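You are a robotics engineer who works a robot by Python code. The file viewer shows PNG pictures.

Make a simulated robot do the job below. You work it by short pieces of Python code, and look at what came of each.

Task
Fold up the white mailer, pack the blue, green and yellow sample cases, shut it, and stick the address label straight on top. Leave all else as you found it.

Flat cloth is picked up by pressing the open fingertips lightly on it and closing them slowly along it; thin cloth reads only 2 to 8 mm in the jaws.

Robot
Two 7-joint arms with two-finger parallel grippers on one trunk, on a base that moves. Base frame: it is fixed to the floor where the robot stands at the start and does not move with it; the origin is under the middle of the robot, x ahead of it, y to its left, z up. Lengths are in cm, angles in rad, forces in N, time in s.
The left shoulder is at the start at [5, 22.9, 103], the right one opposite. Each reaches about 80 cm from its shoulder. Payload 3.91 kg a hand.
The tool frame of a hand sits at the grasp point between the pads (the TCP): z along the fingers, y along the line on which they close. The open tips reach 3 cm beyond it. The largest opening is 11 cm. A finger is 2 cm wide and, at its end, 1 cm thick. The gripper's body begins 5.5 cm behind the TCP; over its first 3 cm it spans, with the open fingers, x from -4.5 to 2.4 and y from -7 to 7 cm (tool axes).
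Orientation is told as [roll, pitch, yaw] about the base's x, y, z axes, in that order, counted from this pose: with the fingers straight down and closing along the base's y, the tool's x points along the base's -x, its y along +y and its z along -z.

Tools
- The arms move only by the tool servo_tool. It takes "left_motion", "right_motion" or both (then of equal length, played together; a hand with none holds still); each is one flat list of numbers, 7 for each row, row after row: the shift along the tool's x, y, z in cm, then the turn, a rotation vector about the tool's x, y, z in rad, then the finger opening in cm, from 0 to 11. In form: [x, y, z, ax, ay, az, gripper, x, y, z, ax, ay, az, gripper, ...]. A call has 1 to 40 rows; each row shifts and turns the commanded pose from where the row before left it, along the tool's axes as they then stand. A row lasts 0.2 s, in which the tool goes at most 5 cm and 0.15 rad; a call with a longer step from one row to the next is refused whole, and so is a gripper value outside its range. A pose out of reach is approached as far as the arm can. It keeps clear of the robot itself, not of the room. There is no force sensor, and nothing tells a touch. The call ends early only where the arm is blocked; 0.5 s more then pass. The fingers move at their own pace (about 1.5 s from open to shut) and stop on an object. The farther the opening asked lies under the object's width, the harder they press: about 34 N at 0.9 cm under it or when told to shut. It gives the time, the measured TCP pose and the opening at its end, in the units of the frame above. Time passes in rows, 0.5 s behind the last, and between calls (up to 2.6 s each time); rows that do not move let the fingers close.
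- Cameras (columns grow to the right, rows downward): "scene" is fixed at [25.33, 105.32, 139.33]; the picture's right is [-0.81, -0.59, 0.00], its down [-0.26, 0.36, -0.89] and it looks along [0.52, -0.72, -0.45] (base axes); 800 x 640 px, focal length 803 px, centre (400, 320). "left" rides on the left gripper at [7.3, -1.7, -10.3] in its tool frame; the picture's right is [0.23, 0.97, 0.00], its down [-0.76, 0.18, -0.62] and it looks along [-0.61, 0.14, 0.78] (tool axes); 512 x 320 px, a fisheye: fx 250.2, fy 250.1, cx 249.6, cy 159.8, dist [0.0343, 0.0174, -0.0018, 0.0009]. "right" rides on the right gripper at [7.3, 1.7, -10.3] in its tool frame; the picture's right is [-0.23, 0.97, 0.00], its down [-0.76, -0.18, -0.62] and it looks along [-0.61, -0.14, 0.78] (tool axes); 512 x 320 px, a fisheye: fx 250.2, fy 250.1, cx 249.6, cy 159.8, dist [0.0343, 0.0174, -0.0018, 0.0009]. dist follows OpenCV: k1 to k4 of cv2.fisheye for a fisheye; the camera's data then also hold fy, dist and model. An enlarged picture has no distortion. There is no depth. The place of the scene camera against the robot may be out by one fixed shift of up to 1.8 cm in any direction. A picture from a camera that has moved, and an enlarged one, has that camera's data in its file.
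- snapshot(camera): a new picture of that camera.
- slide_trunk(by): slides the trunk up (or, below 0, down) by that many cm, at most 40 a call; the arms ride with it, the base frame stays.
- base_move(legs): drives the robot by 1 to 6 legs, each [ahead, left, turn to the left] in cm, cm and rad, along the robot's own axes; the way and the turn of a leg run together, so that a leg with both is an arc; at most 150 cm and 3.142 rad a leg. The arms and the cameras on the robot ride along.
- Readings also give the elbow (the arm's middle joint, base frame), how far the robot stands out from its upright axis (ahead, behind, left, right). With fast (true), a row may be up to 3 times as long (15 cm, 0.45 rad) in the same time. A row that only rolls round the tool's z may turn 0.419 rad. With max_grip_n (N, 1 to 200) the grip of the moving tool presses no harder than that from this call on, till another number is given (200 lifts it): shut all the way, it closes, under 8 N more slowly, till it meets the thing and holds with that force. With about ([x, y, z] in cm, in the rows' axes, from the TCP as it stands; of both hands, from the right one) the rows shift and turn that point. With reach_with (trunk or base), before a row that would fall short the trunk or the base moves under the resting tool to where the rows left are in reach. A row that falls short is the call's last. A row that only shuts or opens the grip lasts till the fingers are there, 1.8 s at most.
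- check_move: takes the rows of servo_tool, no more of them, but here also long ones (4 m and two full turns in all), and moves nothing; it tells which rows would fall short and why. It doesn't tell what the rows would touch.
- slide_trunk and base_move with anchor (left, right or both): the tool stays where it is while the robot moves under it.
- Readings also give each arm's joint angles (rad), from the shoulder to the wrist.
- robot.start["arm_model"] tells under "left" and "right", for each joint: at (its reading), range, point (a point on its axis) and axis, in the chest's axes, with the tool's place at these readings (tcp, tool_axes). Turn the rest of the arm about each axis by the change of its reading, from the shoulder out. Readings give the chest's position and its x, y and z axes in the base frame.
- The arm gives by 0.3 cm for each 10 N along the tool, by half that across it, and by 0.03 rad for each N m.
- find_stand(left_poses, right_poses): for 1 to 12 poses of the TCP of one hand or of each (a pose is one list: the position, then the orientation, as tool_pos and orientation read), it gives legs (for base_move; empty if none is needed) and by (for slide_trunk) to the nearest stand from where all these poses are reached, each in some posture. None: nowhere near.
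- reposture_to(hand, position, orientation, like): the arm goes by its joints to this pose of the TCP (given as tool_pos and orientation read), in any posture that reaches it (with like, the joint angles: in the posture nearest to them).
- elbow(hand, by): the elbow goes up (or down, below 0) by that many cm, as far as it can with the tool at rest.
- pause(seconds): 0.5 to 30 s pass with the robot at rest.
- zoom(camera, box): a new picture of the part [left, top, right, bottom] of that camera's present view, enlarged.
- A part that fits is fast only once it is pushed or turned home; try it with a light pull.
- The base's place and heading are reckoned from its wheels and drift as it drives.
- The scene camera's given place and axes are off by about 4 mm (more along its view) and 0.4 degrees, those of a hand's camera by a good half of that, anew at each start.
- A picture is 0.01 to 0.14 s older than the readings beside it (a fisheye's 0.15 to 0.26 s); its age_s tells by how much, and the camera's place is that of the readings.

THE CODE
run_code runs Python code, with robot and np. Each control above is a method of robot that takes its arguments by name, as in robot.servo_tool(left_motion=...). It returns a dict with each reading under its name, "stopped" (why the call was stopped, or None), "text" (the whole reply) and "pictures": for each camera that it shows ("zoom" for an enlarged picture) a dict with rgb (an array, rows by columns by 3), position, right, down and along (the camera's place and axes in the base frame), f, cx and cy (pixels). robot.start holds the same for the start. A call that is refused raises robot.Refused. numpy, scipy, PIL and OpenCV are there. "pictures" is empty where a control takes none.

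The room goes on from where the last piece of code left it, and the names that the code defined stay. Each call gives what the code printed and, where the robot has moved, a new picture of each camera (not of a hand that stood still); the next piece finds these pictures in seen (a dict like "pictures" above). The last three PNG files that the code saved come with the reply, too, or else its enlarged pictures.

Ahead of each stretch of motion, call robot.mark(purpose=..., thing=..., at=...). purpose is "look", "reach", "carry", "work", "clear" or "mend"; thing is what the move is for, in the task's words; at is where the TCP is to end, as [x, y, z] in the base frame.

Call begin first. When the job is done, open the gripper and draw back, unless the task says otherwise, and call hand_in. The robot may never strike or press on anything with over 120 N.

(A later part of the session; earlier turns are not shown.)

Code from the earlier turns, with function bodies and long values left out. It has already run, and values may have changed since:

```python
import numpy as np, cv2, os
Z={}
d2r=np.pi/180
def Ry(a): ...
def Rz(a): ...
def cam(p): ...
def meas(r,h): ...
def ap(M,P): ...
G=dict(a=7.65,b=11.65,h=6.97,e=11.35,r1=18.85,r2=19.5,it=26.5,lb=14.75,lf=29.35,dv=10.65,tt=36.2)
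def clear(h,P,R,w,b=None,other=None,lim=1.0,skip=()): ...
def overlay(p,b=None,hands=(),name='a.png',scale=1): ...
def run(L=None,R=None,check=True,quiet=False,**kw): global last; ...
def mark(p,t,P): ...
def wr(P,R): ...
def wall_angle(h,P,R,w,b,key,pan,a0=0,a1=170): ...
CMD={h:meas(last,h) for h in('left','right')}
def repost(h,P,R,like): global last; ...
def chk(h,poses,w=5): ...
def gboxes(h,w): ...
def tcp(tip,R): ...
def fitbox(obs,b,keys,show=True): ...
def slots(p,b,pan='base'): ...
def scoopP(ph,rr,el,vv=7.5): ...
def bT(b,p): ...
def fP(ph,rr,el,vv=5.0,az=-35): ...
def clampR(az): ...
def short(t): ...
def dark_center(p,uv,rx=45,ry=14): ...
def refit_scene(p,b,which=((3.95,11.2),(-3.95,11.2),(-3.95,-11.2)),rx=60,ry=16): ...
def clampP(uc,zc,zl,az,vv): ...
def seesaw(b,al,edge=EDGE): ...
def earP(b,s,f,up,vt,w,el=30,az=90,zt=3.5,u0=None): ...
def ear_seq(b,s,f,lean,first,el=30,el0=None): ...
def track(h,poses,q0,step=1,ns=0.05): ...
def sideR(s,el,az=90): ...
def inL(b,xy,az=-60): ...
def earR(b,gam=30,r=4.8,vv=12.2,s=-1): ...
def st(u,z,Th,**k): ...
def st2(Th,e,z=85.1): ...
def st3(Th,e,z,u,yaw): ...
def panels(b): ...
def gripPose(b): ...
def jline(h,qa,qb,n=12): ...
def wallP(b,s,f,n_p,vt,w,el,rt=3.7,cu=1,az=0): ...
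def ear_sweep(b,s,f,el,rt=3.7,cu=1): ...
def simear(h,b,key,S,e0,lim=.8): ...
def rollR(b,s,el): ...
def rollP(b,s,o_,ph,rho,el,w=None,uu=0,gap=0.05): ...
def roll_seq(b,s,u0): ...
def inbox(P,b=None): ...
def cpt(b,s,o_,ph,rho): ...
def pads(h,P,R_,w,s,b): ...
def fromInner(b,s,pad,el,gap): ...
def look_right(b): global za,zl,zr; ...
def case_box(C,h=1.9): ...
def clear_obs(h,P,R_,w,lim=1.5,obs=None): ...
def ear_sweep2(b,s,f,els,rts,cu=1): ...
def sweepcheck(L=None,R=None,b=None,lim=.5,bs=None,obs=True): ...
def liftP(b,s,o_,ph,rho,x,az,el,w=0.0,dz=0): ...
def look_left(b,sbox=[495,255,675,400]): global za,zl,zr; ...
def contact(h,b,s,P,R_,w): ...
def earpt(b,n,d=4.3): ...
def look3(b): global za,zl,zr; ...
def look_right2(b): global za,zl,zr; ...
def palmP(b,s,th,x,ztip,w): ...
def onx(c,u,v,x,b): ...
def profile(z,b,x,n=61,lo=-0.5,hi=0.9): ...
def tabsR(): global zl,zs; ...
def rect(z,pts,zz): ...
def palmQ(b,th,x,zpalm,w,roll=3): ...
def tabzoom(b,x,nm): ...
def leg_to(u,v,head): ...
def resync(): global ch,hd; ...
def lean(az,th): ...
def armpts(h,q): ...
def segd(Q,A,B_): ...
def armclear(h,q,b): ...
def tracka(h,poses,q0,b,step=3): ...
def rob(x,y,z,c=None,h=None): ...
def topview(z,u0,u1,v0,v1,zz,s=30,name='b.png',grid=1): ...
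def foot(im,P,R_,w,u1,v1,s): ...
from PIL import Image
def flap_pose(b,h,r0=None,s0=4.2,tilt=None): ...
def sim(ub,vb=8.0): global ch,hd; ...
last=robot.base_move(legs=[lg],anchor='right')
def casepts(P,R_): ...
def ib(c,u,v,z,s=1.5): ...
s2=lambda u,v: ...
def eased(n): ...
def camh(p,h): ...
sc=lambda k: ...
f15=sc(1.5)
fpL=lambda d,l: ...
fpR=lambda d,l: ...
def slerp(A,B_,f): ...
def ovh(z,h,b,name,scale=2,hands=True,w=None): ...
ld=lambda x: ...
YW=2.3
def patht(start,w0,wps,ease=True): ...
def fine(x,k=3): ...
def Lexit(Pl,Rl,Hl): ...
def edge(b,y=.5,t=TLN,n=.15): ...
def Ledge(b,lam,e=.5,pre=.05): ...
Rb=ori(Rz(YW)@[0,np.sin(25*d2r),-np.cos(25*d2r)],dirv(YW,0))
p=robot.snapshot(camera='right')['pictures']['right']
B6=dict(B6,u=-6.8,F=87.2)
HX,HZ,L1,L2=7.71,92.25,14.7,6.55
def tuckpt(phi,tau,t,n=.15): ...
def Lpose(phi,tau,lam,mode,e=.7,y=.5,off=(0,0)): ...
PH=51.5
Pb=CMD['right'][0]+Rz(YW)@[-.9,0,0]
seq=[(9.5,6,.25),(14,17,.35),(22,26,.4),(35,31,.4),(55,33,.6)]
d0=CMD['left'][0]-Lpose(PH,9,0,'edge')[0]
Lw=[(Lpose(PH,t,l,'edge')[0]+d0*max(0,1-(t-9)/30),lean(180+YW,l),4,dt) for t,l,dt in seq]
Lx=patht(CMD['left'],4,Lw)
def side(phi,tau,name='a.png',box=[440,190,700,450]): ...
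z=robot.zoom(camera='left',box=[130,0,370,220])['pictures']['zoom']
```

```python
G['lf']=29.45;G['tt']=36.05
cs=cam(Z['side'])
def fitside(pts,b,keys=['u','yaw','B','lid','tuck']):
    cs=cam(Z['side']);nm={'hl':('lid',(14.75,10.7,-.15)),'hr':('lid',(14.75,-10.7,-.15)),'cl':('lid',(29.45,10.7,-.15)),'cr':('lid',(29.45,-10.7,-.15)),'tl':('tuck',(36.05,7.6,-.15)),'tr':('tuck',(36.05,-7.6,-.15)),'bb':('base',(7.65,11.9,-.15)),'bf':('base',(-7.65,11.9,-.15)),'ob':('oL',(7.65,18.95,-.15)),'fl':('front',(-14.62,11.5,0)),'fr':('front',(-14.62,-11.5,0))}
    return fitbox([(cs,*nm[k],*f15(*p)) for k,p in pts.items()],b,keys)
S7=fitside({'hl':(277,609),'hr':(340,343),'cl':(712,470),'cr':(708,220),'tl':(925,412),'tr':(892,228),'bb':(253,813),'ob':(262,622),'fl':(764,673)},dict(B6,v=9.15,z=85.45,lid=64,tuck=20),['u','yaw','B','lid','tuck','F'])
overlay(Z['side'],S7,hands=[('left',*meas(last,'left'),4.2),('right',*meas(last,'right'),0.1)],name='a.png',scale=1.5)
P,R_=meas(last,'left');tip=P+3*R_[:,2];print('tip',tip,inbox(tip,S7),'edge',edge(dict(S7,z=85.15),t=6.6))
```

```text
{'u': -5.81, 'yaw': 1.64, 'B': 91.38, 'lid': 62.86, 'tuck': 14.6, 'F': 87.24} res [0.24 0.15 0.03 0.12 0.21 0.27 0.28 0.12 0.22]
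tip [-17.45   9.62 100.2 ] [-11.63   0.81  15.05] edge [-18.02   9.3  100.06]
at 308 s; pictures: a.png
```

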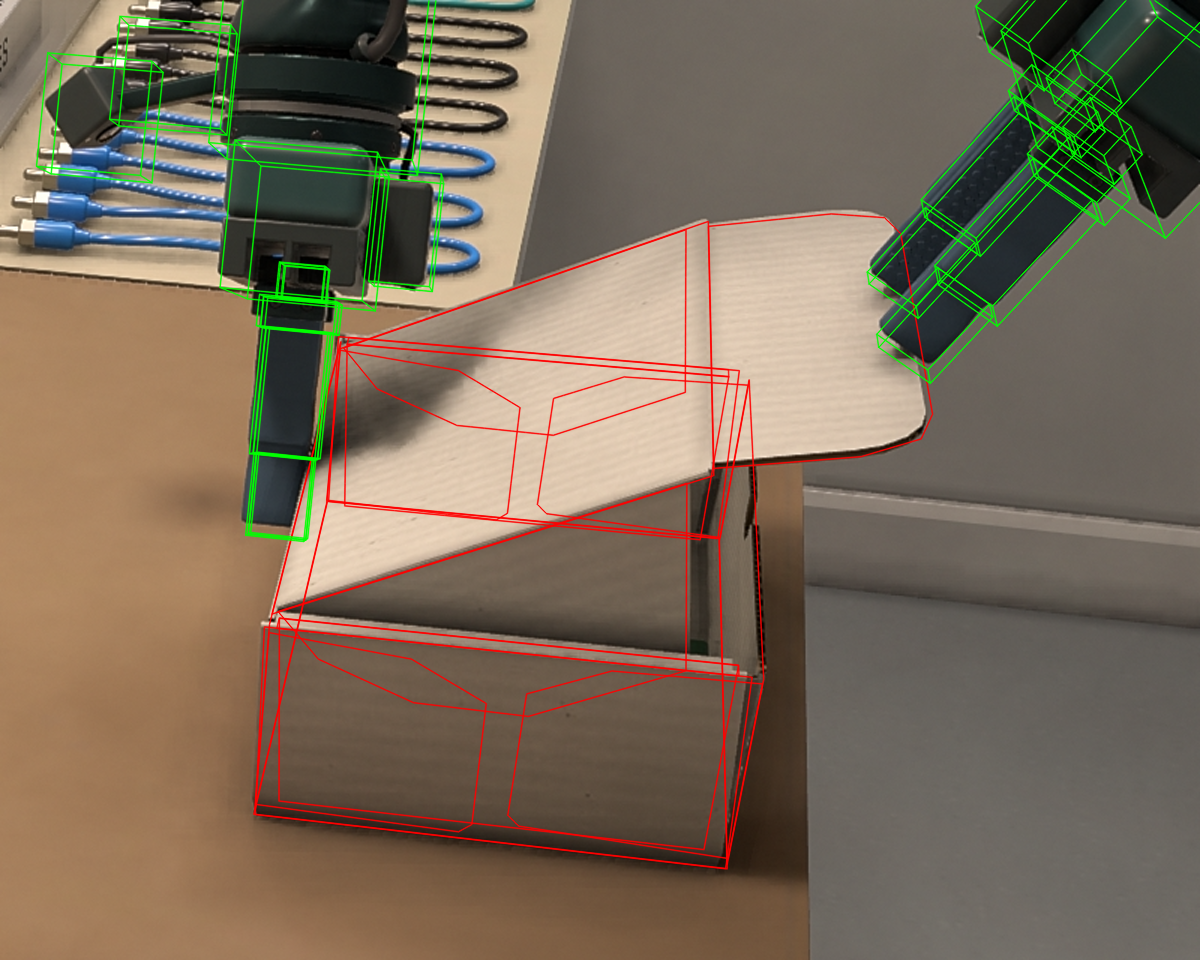

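```python
B6=dict(B6,u=-5.95,yaw=2.0,B=91);HX=7.52
ff=lambda k,beta=62:(k*np.sin(beta*d2r),-k*np.cos(beta*d2r))
EE=.5
print('model now',Lpose(64.2,14.6,33,'edge',e=EE,off=ff(.95))[0],'cmd',CMD['left'][0])
seq=[(63.3,26,37,.75,.4),(61,42,41,.55,.45),(58.5,57,42,.45,.45),(56.5,70,42,.42,.45)]
Lw=[(*Lpose(p,t,l,'edge',e=EE,off=ff(k)),4,dt) for p,t,l,k,dt in seq]
print([np.round(x[0],2) for x in Lw])
Lx=patht(CMD['left'],4,Lw)
t=short(chk('left',Lx[0]));print(t)
if t=='ok':
    mark('work','white mailer (tuck flap)',Lx[0][-1][0])
    run(L=Lx)
    side(55.5,70)
    z=robot.zoom(camera='left',box=[130,0,370,220])['pictures']['zoom'];Image.fromarray(z['rgb']).resize((900,900),Image.BICUBIC).save('b.png')
```

```text
model now [-18.42   9.58 102.43] cmd [-18.29   9.56 102.38]
[array([-18.84,   9.56, 101.45]), array([-18.79,   9.56, 100.4 ]), array([-18.17,   9.59,  99.62]), array([-17.3 ,   9.62,  98.97])]
ok
left T [-17.63   9.66  99.03] dev [-0.33  0.05  0.06] [-0.003, 0.006, -0.006] w 3.95 q [1.873, 0.148, -1.97, 2.258, 0.962, -1.517, 2.229]
right T [ 2.46  8.89 92.78] dev [ 0.17 -0.19  0.06] [-0.004, -0.009, 0.002] w 0.0 q [1.599, 0.216, -1.927, 1.061, -1.016, 0.991, 0.634]
t 310.1 chest (array([-54.54,   8.1 , 118.01]), np.float64(1.119382261824505))
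at 310 s; pictures: scene, left, a.png, b.png
```

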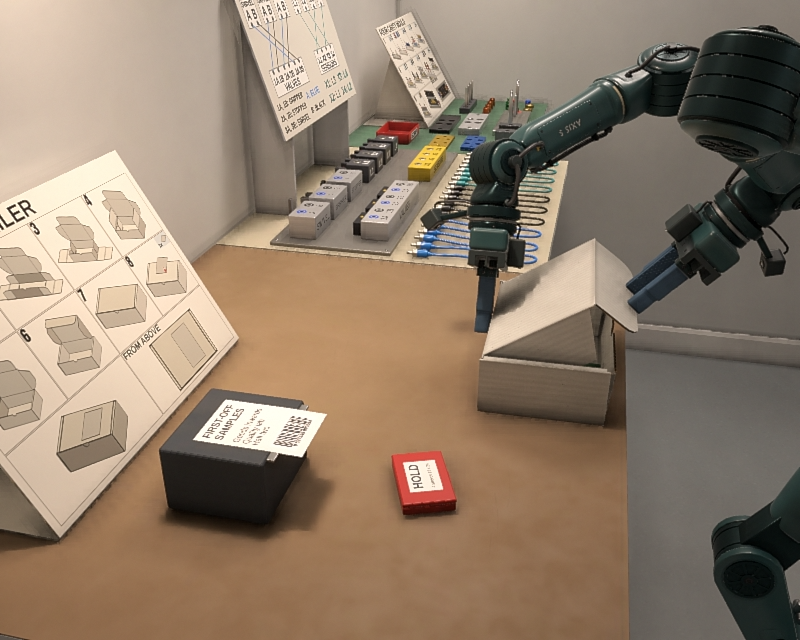

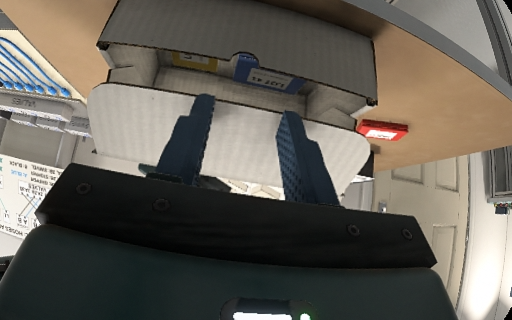

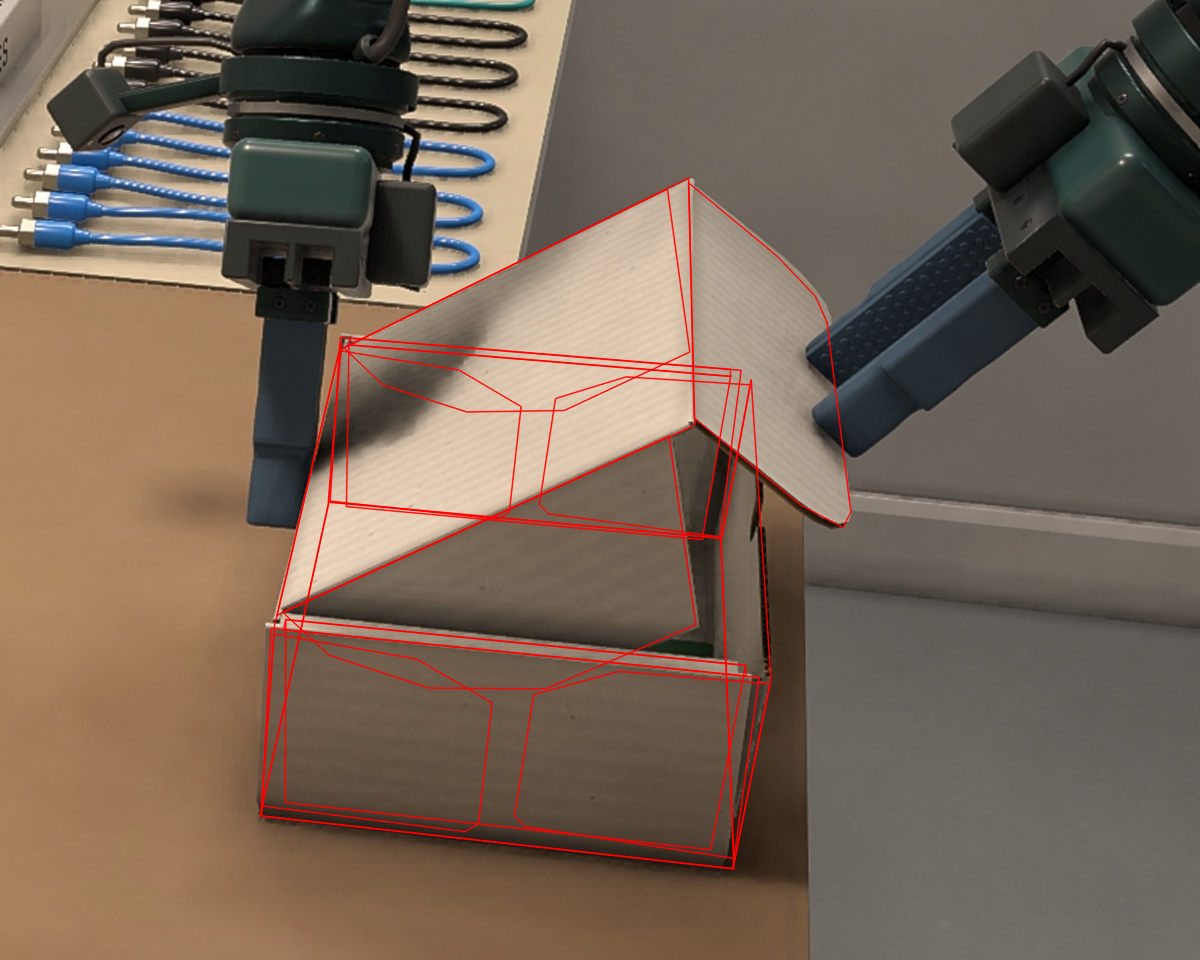

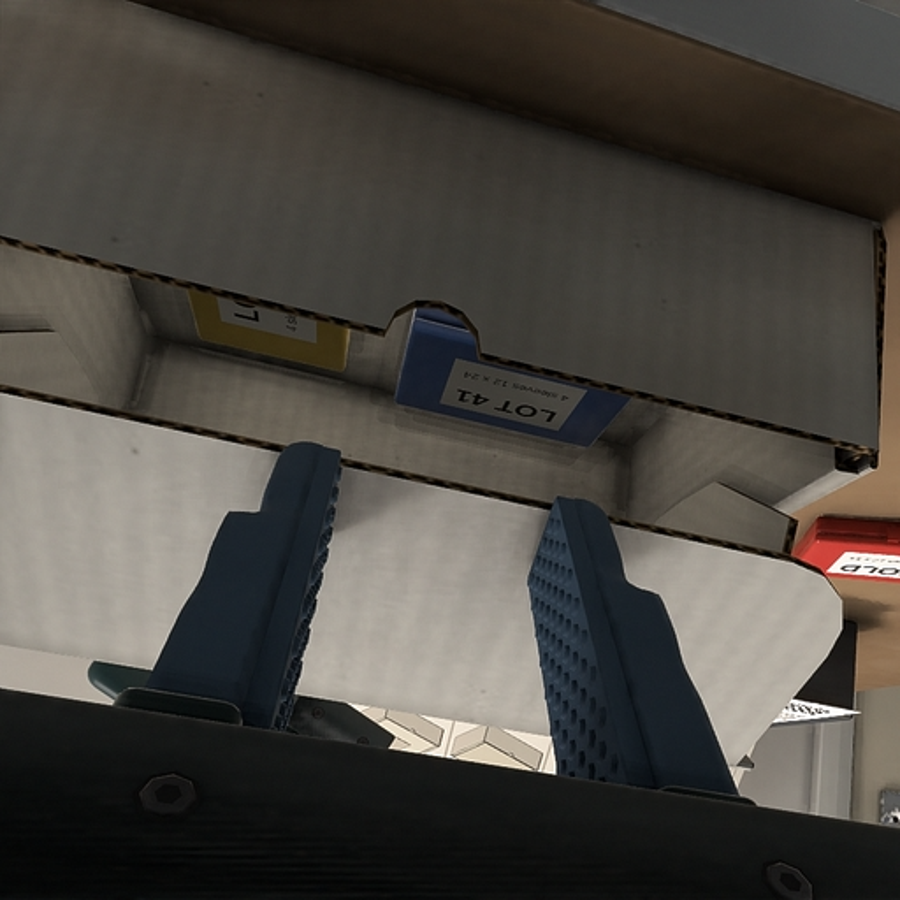

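```python
EE=.45
seq=[(56.6,77,42,.42,62,.25,'face'),(57.5,90,32,.42,62,.45,'face'),(59,100,20,.36,66,.45,'face'),(60.5,103,12,.32,68,.3,'face')]
Lw=[(*Lpose(p,t,l,m,e=EE,off=ff(k,be)),4,dt) for p,t,l,k,be,dt,m in seq]
print([np.round(x[0],2) for x in Lw])
Lx=patht(CMD['left'],4,Lw)
t=short(chk('left',Lx[0]));print(t,clear('left',*Lx[0][-1],4,dict(B6,lid=59.5,tuck=103),other=('right',*CMD['right'],0),lim=2.5)[:6])
if t=='ok':
    mark('work','white mailer (tuck flap)',Lx[0][-1][0])
    run(L=Lx)
    side(59,103)
    z=robot.zoom(camera='left',box=[60,0,440,240])['pictures']['zoom'];ovh(z,'left',dict(B6,lid=59.5,tuck=103),'b.png',hands=False)
```

```text
[array([-16.8 ,   9.63,  98.39]), array([-15.71,   9.67,  97.86]), array([-14.62,   9.71,  97.58]), array([-14.12,   9.73,  97.4 ])]
ok [(-0.27, 'tip-', 'tuck'), (-0.25, 'tip+', 'tuck'), (0.95, 'fin-', 'tuck'), (0.98, 'fin+', 'tuck'), (1.94, 'fin-', 'lid'), (1.97, 'fin+', 'lid')]
left T [-14.34   9.68  97.42] dev [-0.23 -0.04  0.02] [-0.005, 0.0, -0.006] w 3.96 q [1.78, 0.29, -1.855, 1.925, 1.47, -1.304, 1.663]
right T [ 2.36  8.86 92.72] dev [ 0.08 -0.21  0.  ] [-0.004, -0.007, 0.002] w 0.0 q [1.595, 0.215, -1.927, 1.061, -1.016, 0.99, 0.632]
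t 312.2 chest (array([-54.6 ,   8.02, 118.22]), np.float64(1.119382261824505))
at 312 s; pictures: scene, left, a.png, b.png
```

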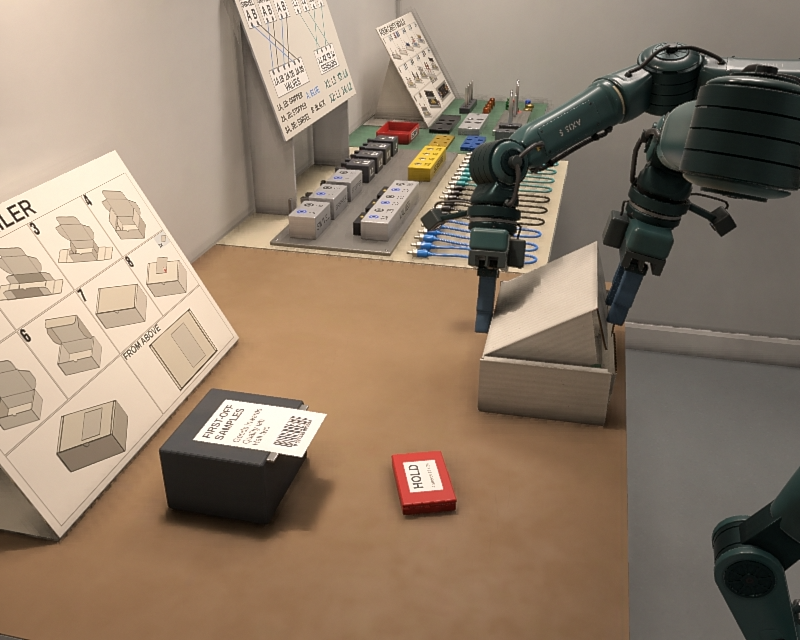

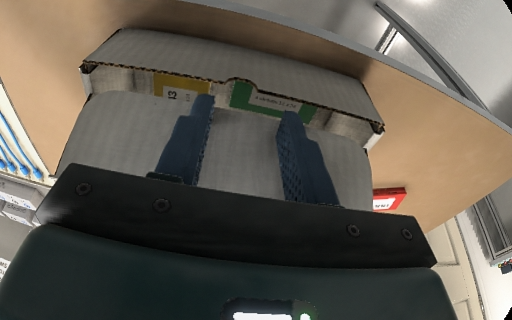

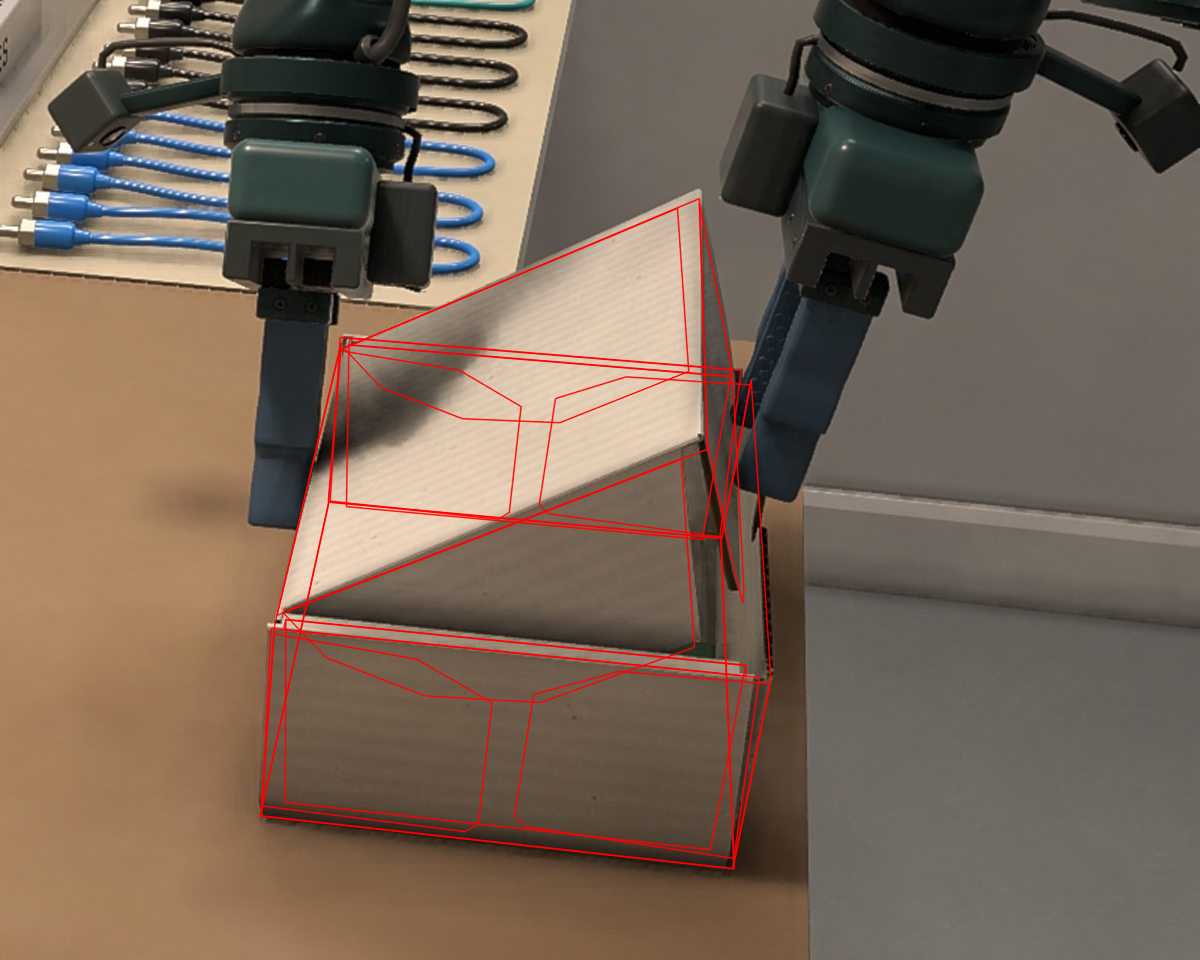

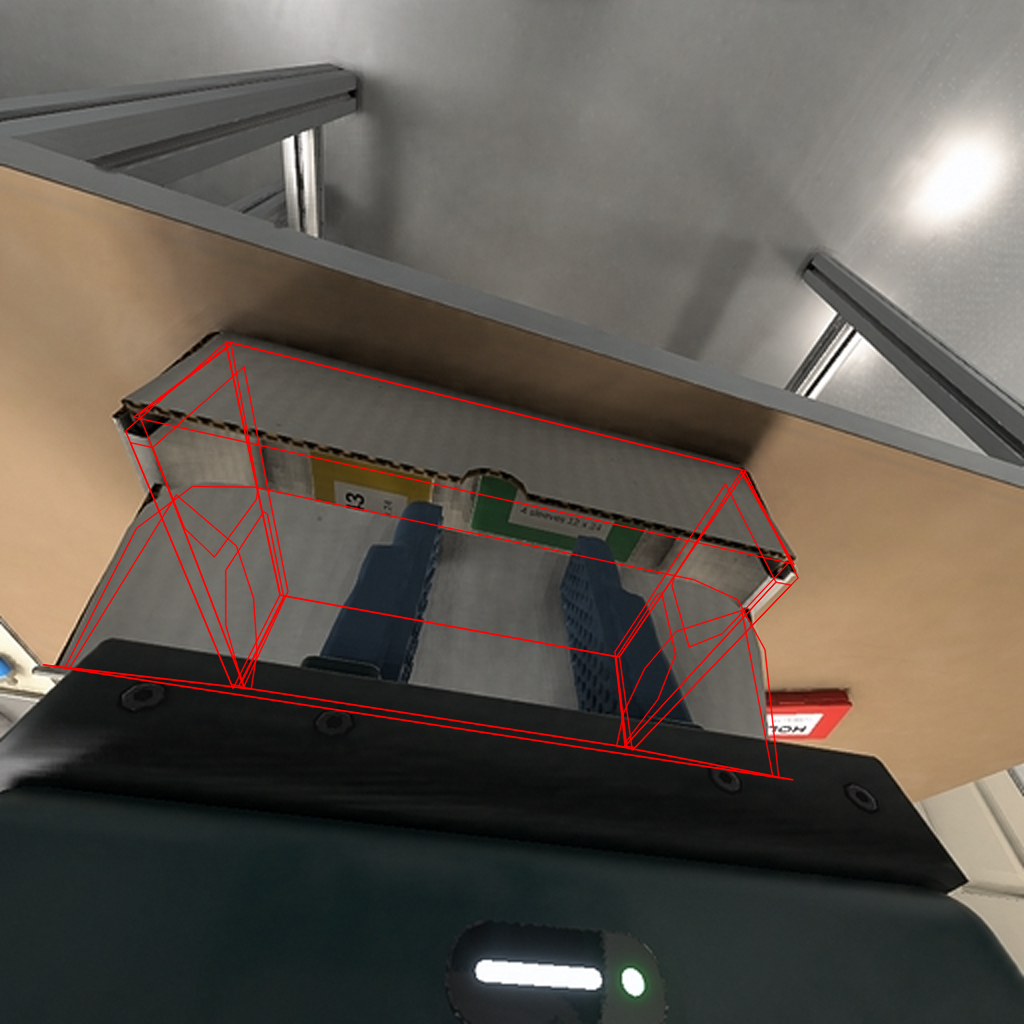

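```python
seq=[(64,103,7,.32,66,.3),(68,102.5,2,.32,64,.35),(70.3,101,0,.3,64,.25)]
Lw=[(*Lpose(p,t,l,'face',e=EE,off=ff(k,be)),4,dt) for p,t,l,k,be,dt in seq]
print([np.round(x[0],2) for x in Lw])
Lw[-1][0][2]=95.22
Lx=patht(CMD['left'],4,Lw)
mark('work','white mailer (tuck flap)',Lx[0][-1][0])
run(L=Lx)
side(69,101)
z=robot.zoom(camera='left',box=[40,20,460,260])['pictures']['zoom'];Image.fromarray(z['rgb']).resize((1024,1024),Image.BICUBIC).crop((0,250,1024,850)).save('b.png')
```

```text
[array([-14.01,   9.73,  96.64]), array([-13.88,   9.74,  95.73]), array([-13.94,   9.74,  95.21])]
left T [-14.05   9.76  95.29] dev [-0.12  0.02  0.07] [-0.004, 0.001, -0.006] w 3.96 q [1.7, 0.283, -1.843, 1.766, 1.653, -1.314, 1.473]
right T [ 2.31  8.86 92.78] dev [ 0.02 -0.21  0.06] [-0.006, -0.004, 0.005] w 0.0 q [1.595, 0.215, -1.929, 1.061, -1.016, 0.99, 0.634]
t 313.8 chest (array([-54.61,   8.01, 118.24]), np.float64(1.119382261824505))
at 314 s; pictures: scene, left, a.png, b.png
```

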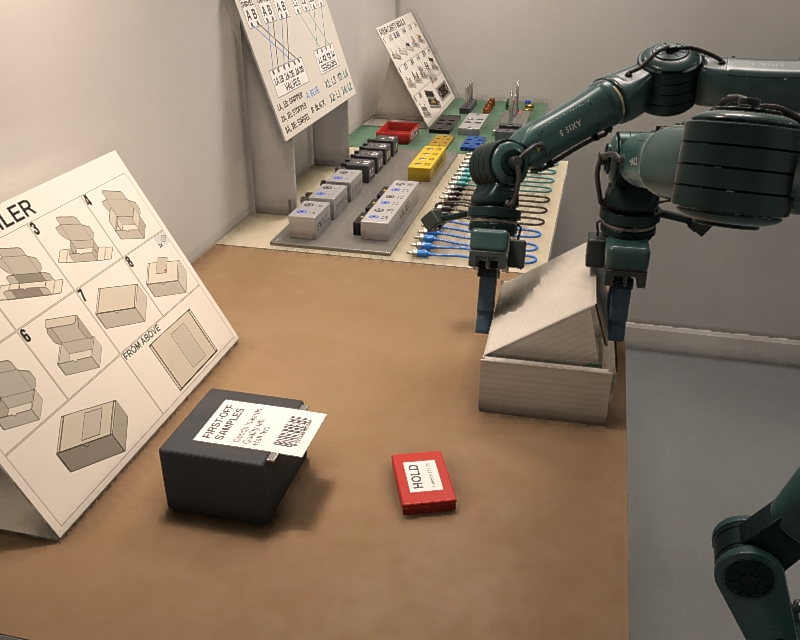

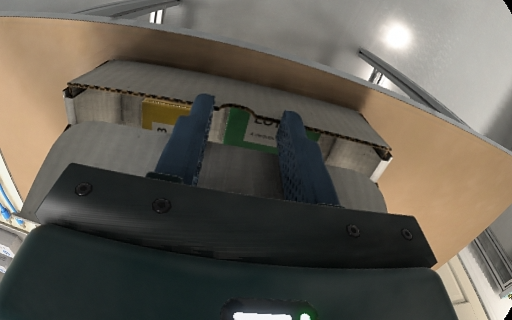

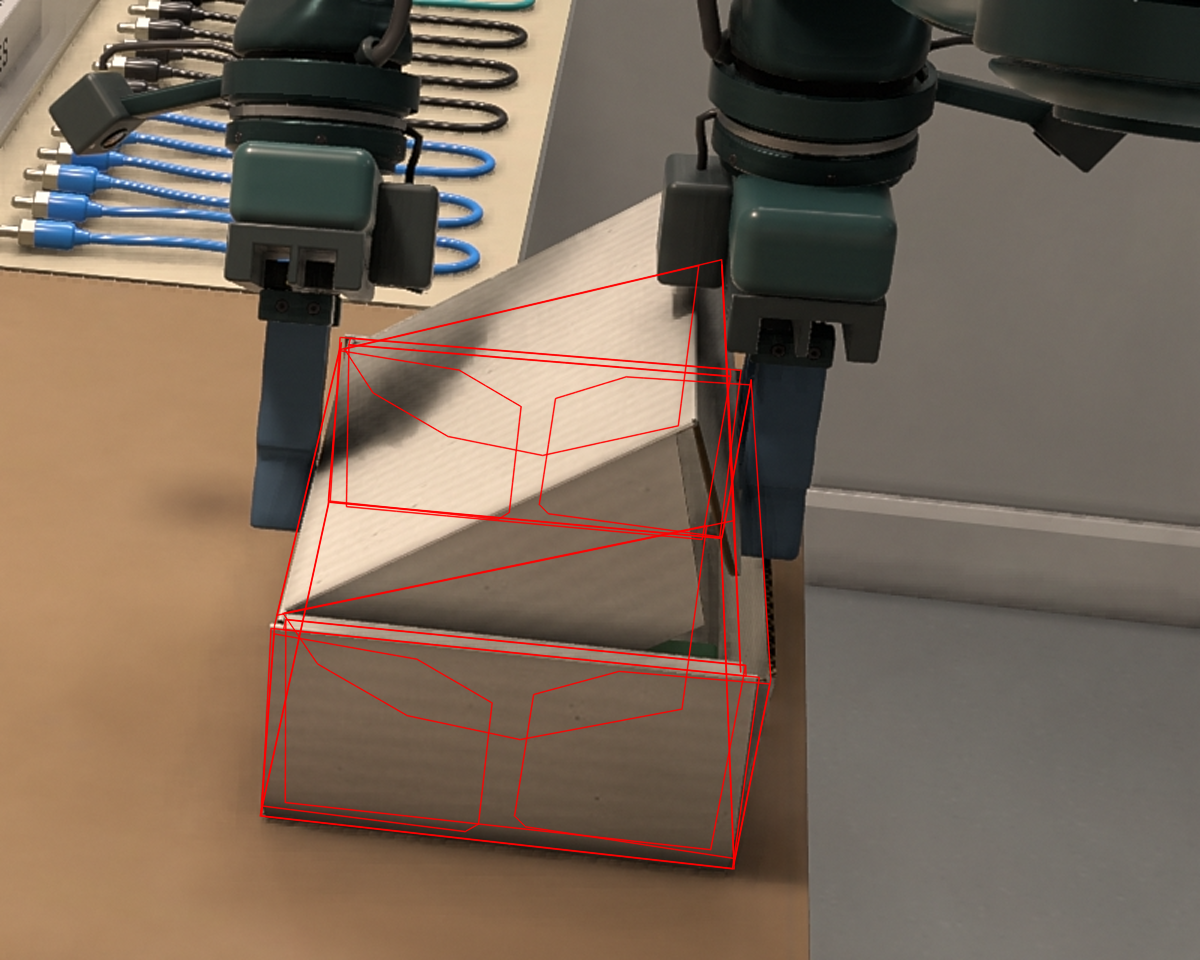

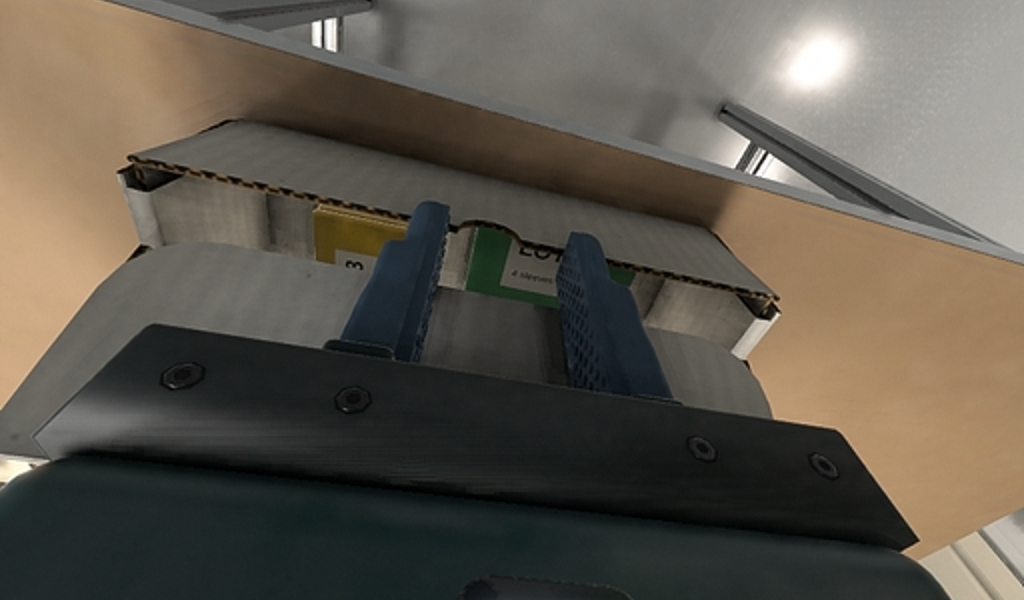

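```python
S8=fitside({'hl':(284,611),'hr':(347,345),'cl':(696,421),'tl':(738,572),'bb':(262,815),'ob':(270,625),'fl':(770,676)},dict(S7,lid=57,tuck=103,yaw=2.0),['u','B','lid','tuck','F'])
B7=dict(B6,u=S8['u'],B=S8['B'],lid=S8['lid'],tuck=S8['tuck'])
CT=np.array([-1.0,.8,2.93])
def Rth(th): return Rz(YW)@Ry(-th)@Rz(-YW)@Rb
print(Rth(18)[:,2])
P0=CMD['right'][0];c0=inbox(P0+Rb@CT,B7)+[0,0,85.15];print('corner now',c0)
hx=c0[0]-.03-.15;hz=92.25
def Rc(x,z,y,th):
    R_=Rth(th);return bT(B7,(x,y,z))-R_@CT,R_
def Rhinge(a,th,y):
    t=th*d2r;return Rc(hx+.18*np.cos(t)+a*np.sin(t),hz+.18*np.sin(t)-a*np.cos(t),y,th)
def Rlid(r,phi,th,y,pen=.3):
    p=phi*d2r;n=.15-pen
    return Rc(hx+.1-r*np.sin(p)+n*np.cos(p),hz+r*np.cos(p)+n*np.sin(p),y,th)
y0=c0[1];a0=hz-c0[2];print(hx,y0,a0)
Rw=[(*Rhinge(a0-.3,11,y0),0,.4),(*Rhinge(1.3,18,y0-.2),0,.35),(*Rhinge(.25,18,y0-.4),0,.3),(*Rlid(.8,57,17,y0-.5),0,.3),(*Rlid(3,57.5,11,y0-.9),0,.4),(*Rlid(6.5,58.5,2,y0-1.6),0,.55)]
Rx_=patht(CMD['right'],0,Rw)
for p,w in zip(*Rx_):
    r=clear('right',*p,0,B7,other=('left',*CMD['left'],4),lim=1.2)
    print(np.round(inbox(p[0]+p[1]@CT,B7)+[-hx,0,85.15-hz],2),[x for x in r if not x[1].startswith(('tip','fin'))][:3])
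print(short(chk('right',Rx_[0])))
for r,phi in((8.5,66),(9,74),(9.3,80)): print(r,phi,clear('right',*Rlid(r,phi,0,y0-2),0,dict(B7,lid=phi-1),other=('left',*CMD['left'],4),lim=2)[:5])
```

```text
{'u': -6.02, 'B': 92.76, 'lid': 54.3, 'tuck': 108.55, 'F': 87.94} res [0.05 0.12 0.16 0.11 0.28 0.08 0.13]
[ 0.26  0.43 -0.86]
corner now [ 7.28 -0.23 89.73]
7.0978297201119105 -0.22743979683952414 2.524653064299997
[ 0.3  -0.23 -2.5 ] []
[ 0.5  -0.23 -2.31] []
[ 0.62 -0.25 -1.99] []
[ 0.58 -0.37 -1.43] []
[ 0.46 -0.51 -0.79] []
[ 0.24 -0.63 -0.17] []
[-0.29 -0.69  0.13] []
[-1.02 -0.79  0.52] []
[-1.92 -0.99  1.1 ] []
[-2.87 -1.21  1.7 ] []
[-3.89 -1.44  2.31] []
[-4.96 -1.69  2.94] []
[-5.52 -1.83  3.27] [(1.63, 'xbox', 'OTHER xbox')]
ok
8.5 66 [(-0.12, 'tip+', 'lid'), (0.19, 'tip-', 'lid'), (0.65, 'xbox', 'OTHER wrist'), (1.37, 'xbox', 'OTHER body'), (1.45, 'body', 'OTHER xbox')]
9 74 [(-0.15, 'tip+', 'lid'), (0.25, 'tip-', 'lid'), (0.5, 'body', 'OTHER xbox'), (0.5, 'xbox', 'OTHER body'), (0.95, 'xbox', 'OTHER wrist')]
9.3 80 [(-0.12, 'tip+', 'lid'), (0.01, 'body', 'OTHER xbox'), (0.01, 'xbox', 'OTHER body'), (0.27, 'tip-', 'lid'), (1.01, 'body', 'OTHER wrist')]
at 314 s; pictures: scene
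```

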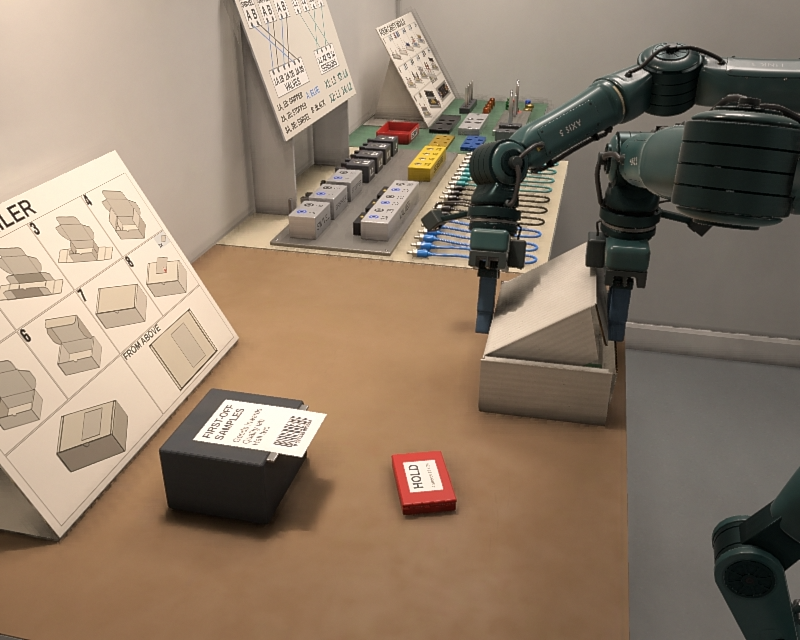

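```python
Rw=[(*Rhinge(a0-.3,11,y0),0,.4),(*Rhinge(1.3,18,y0-.2),0,.35),(*Rhinge(.2,18,y0-.4),0,.35),(*Rlid(.8,57,17,y0-.5,pen=.25),0,.3),(*Rlid(3,57.5,10,y0-.9),0,.4),(*Rlid(6.3,59,0,y0-1.6),0,.55)]
Rx_=patht(CMD['right'],0,Rw)
mark('work','white mailer (lid)',Rx_[0][-1][0])
run(R=Rx_)
B6=dict(B7);side(58,108)
z=robot.zoom(camera='left',box=[40,20,460,260])['pictures']['zoom'];Image.fromarray(z['rgb']).resize((1024,1024),Image.BICUBIC).crop((0,250,1024,850)).save('b.png')
```

```text
left T [-14.14   9.84  95.35] dev [-0.2   0.1   0.13] [-0.005, -0.006, -0.015] w 3.98 q [1.702, 0.284, -1.843, 1.775, 1.646, -1.311, 1.475]
right T [-3.08  7.29 98.32] dev [ 0.13  0.01 -0.04] [-0.001, -0.008, 0.002] w 0.0 q [1.773, 0.387, -1.96, 1.449, -1.045, 0.941, 0.836]
t 316.9 chest (array([-54.61,   8.02, 118.24]), np.float64(1.119382261824505))
at 317 s; pictures: scene, right, a.png, b.png
```

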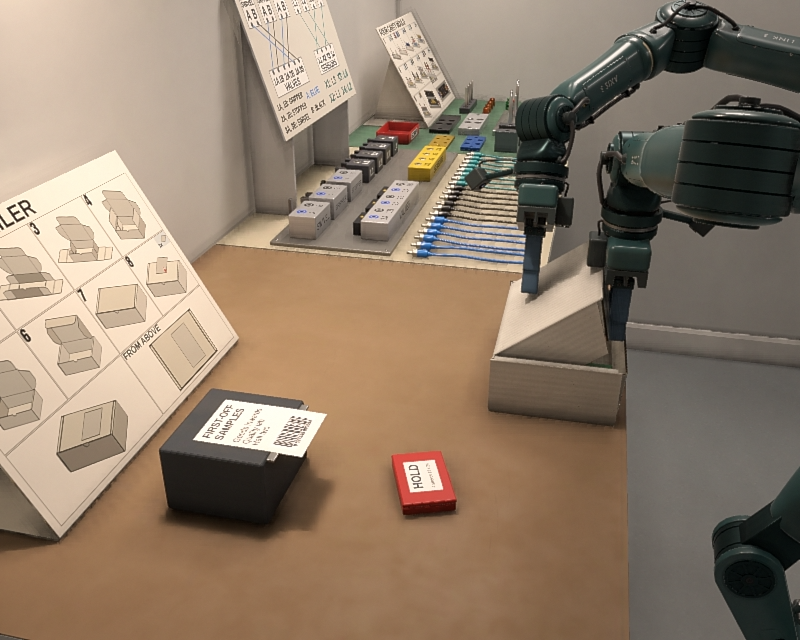

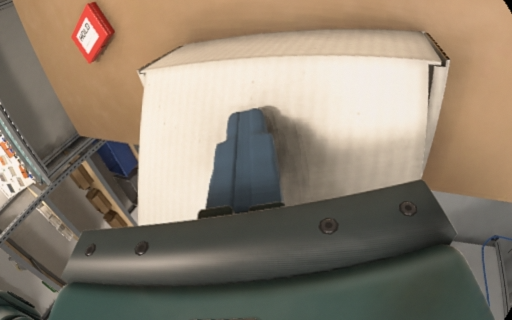

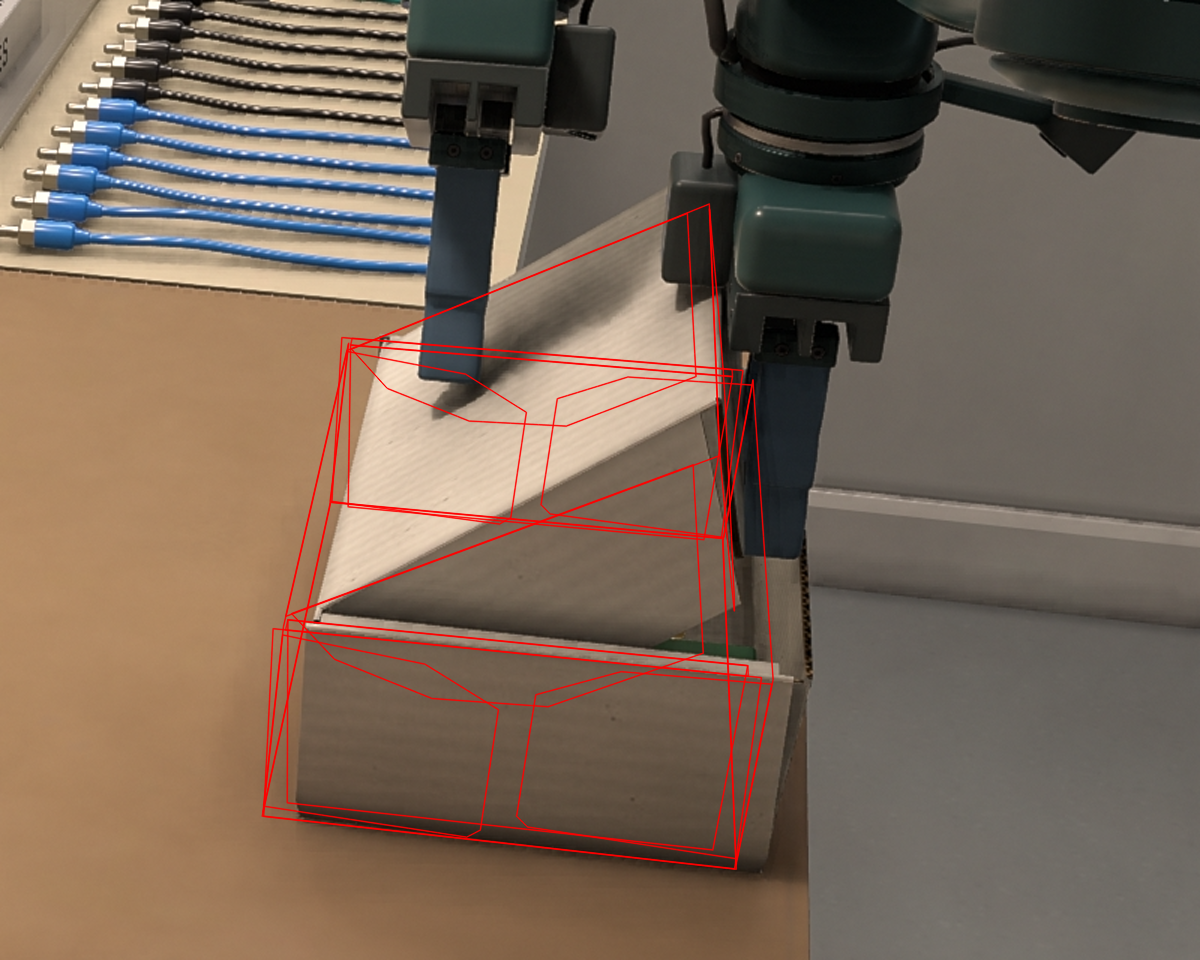

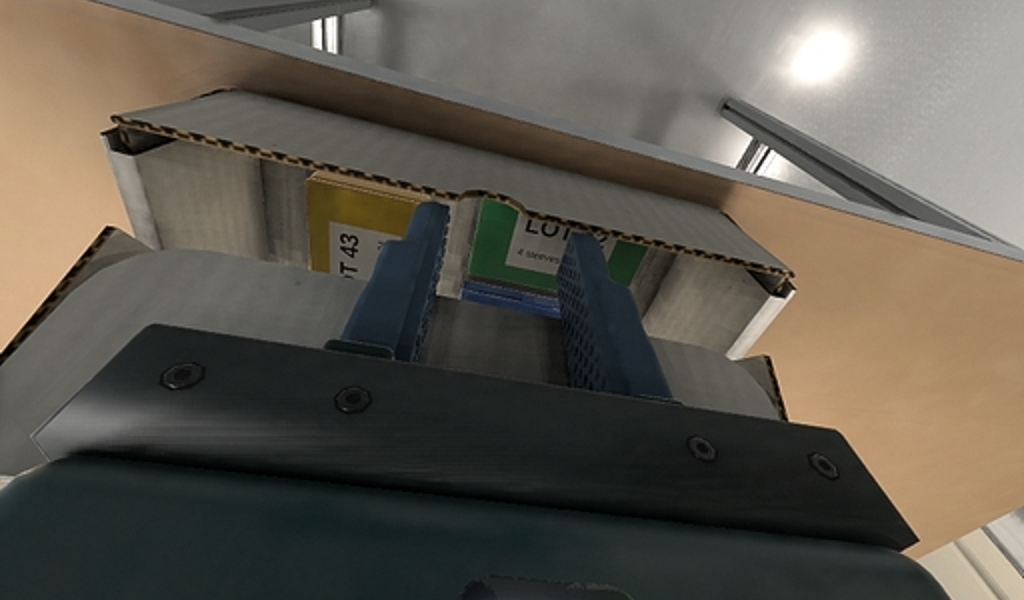

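```python
S9=fitside({'hl':(322,611),'hr':(390,346),'cl':(718,400),'bb':(297,818),'ob':(305,624),'fl':(806,680),'tl':(741,556)},dict(S8,lid=52,tuck=118),['u','yaw','B','lid','tuck','F'])
B8=dict(B7,**{k:S9[k] for k in('u','B','lid','tuck')},yaw=2.2)
overlay(Z['side'],S9,hands=[('left',*meas(last,'left'),4.2),('right',*meas(last,'right'),0.1)],name='a.png',scale=1.5)
P,R_=meas(last,'right');c=inbox(P+R_@CT,B8)+[0,0,85.15];hx2=7.65-7.1*np.sin((B8['B']-90)*d2r)-.15
print('corner',c,'rel hinge',c[0]-hx2,c[2]-92.25,'r',np.hypot(c[0]-hx2,c[2]-92.25),np.degrees(np.arctan2(hx2-c[0],c[2]-92.25)))
P,R_=meas(last,'left');print('L rear face',inbox(P+3*R_[:,2]-1.03*R_[:,0],B8))
```

```text
{'u': -7.52, 'yaw': 0.14, 'B': 92.25, 'lid': 50.86, 'tuck': 117.77, 'F': 88.52} res [0.16 0.11 0.11 0.2  0.13 0.26 0.11]
corner [ 3.37 -1.89 95.32] rel hinge -3.8490594475653874 3.067838356033093 r 4.9220819588503595 51.44389857955208
L rear face [-5.55  0.54  7.21]
at 317 s; pictures: a.png
```

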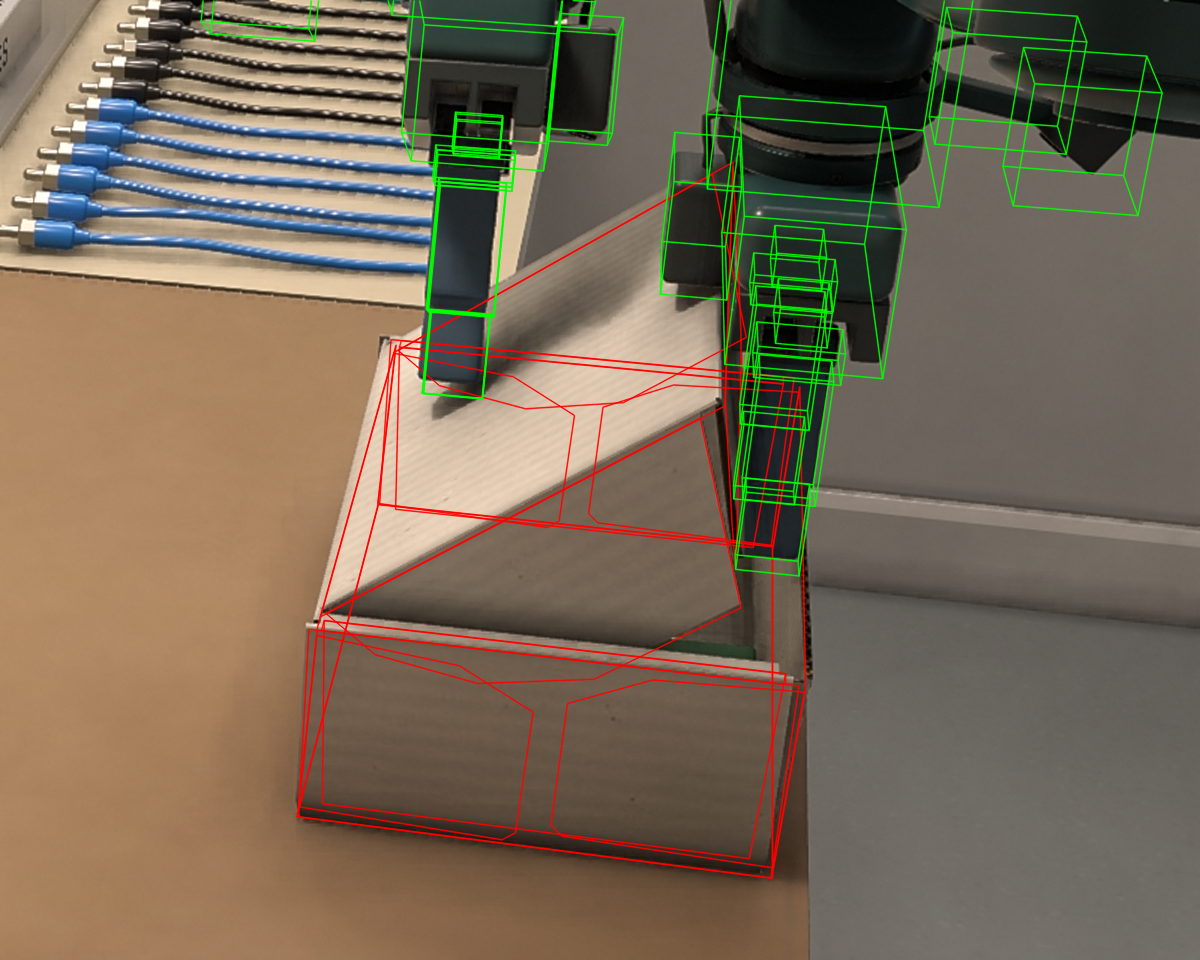

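```python
Pr0,Rr0=CMD['right'];Pl0,Rl0=CMD['left']
def Rdown(phi,ffz,k=.7):
    r=4.9;p0=52.5*d2r;p=phi*d2r
    return Pr0+Rz(YW)@[-k*r*(np.sin(p)-np.sin(p0)),0,r*(np.cos(p)-np.cos(p0))-ffz]
Rx_=patht(CMD['right'],0,[(Rdown(55,.4),Rr0,0,.4),(Rdown(65,.55),Rr0,0,.5),(Rdown(75,.6),Rr0,0,.5)])
Lx=patht(CMD['left'],4,[(Pl0+Rz(YW)@[-.6,0,.2],Rl0,4,.5),(Pl0+Rz(YW)@[-1.15,0,.3],Rl0,4,.5),(Pl0+Rz(YW)@[-1.25,0,.3],Rl0,4,.4)])
mark('work','white mailer (lid)',Rx_[0][-1][0])
run(L=Lx,R=Rx_)
B6=dict(B8,yaw=1.2,u=-7.3);side(73,100)
z=robot.zoom(camera='left',box=[40,20,460,260])['pictures']['zoom'];Image.fromarray(z['rgb']).resize((1024,1024),Image.BICUBIC).crop((0,250,1024,850)).save('b.png')
```

```text
left T [-15.37   9.7   95.54] dev [-0.19  0.02  0.02] [-0.002, 0.001, -0.007] w 3.96 q [1.707, 0.288, -1.838, 1.81, 1.651, -1.318, 1.51]
right T [-3.83  7.28 96.34] dev [-0.03  0.03  0.29] [0.001, -0.001, 0.005] w 0.0 q [1.742, 0.391, -1.976, 1.47, -1.07, 0.904, 0.841]
t 318.9 chest (array([-54.4 ,   8.01, 118.2 ]), np.float64(1.119382261824505))
at 319 s; pictures: scene, right, left, a.png, b.png
```

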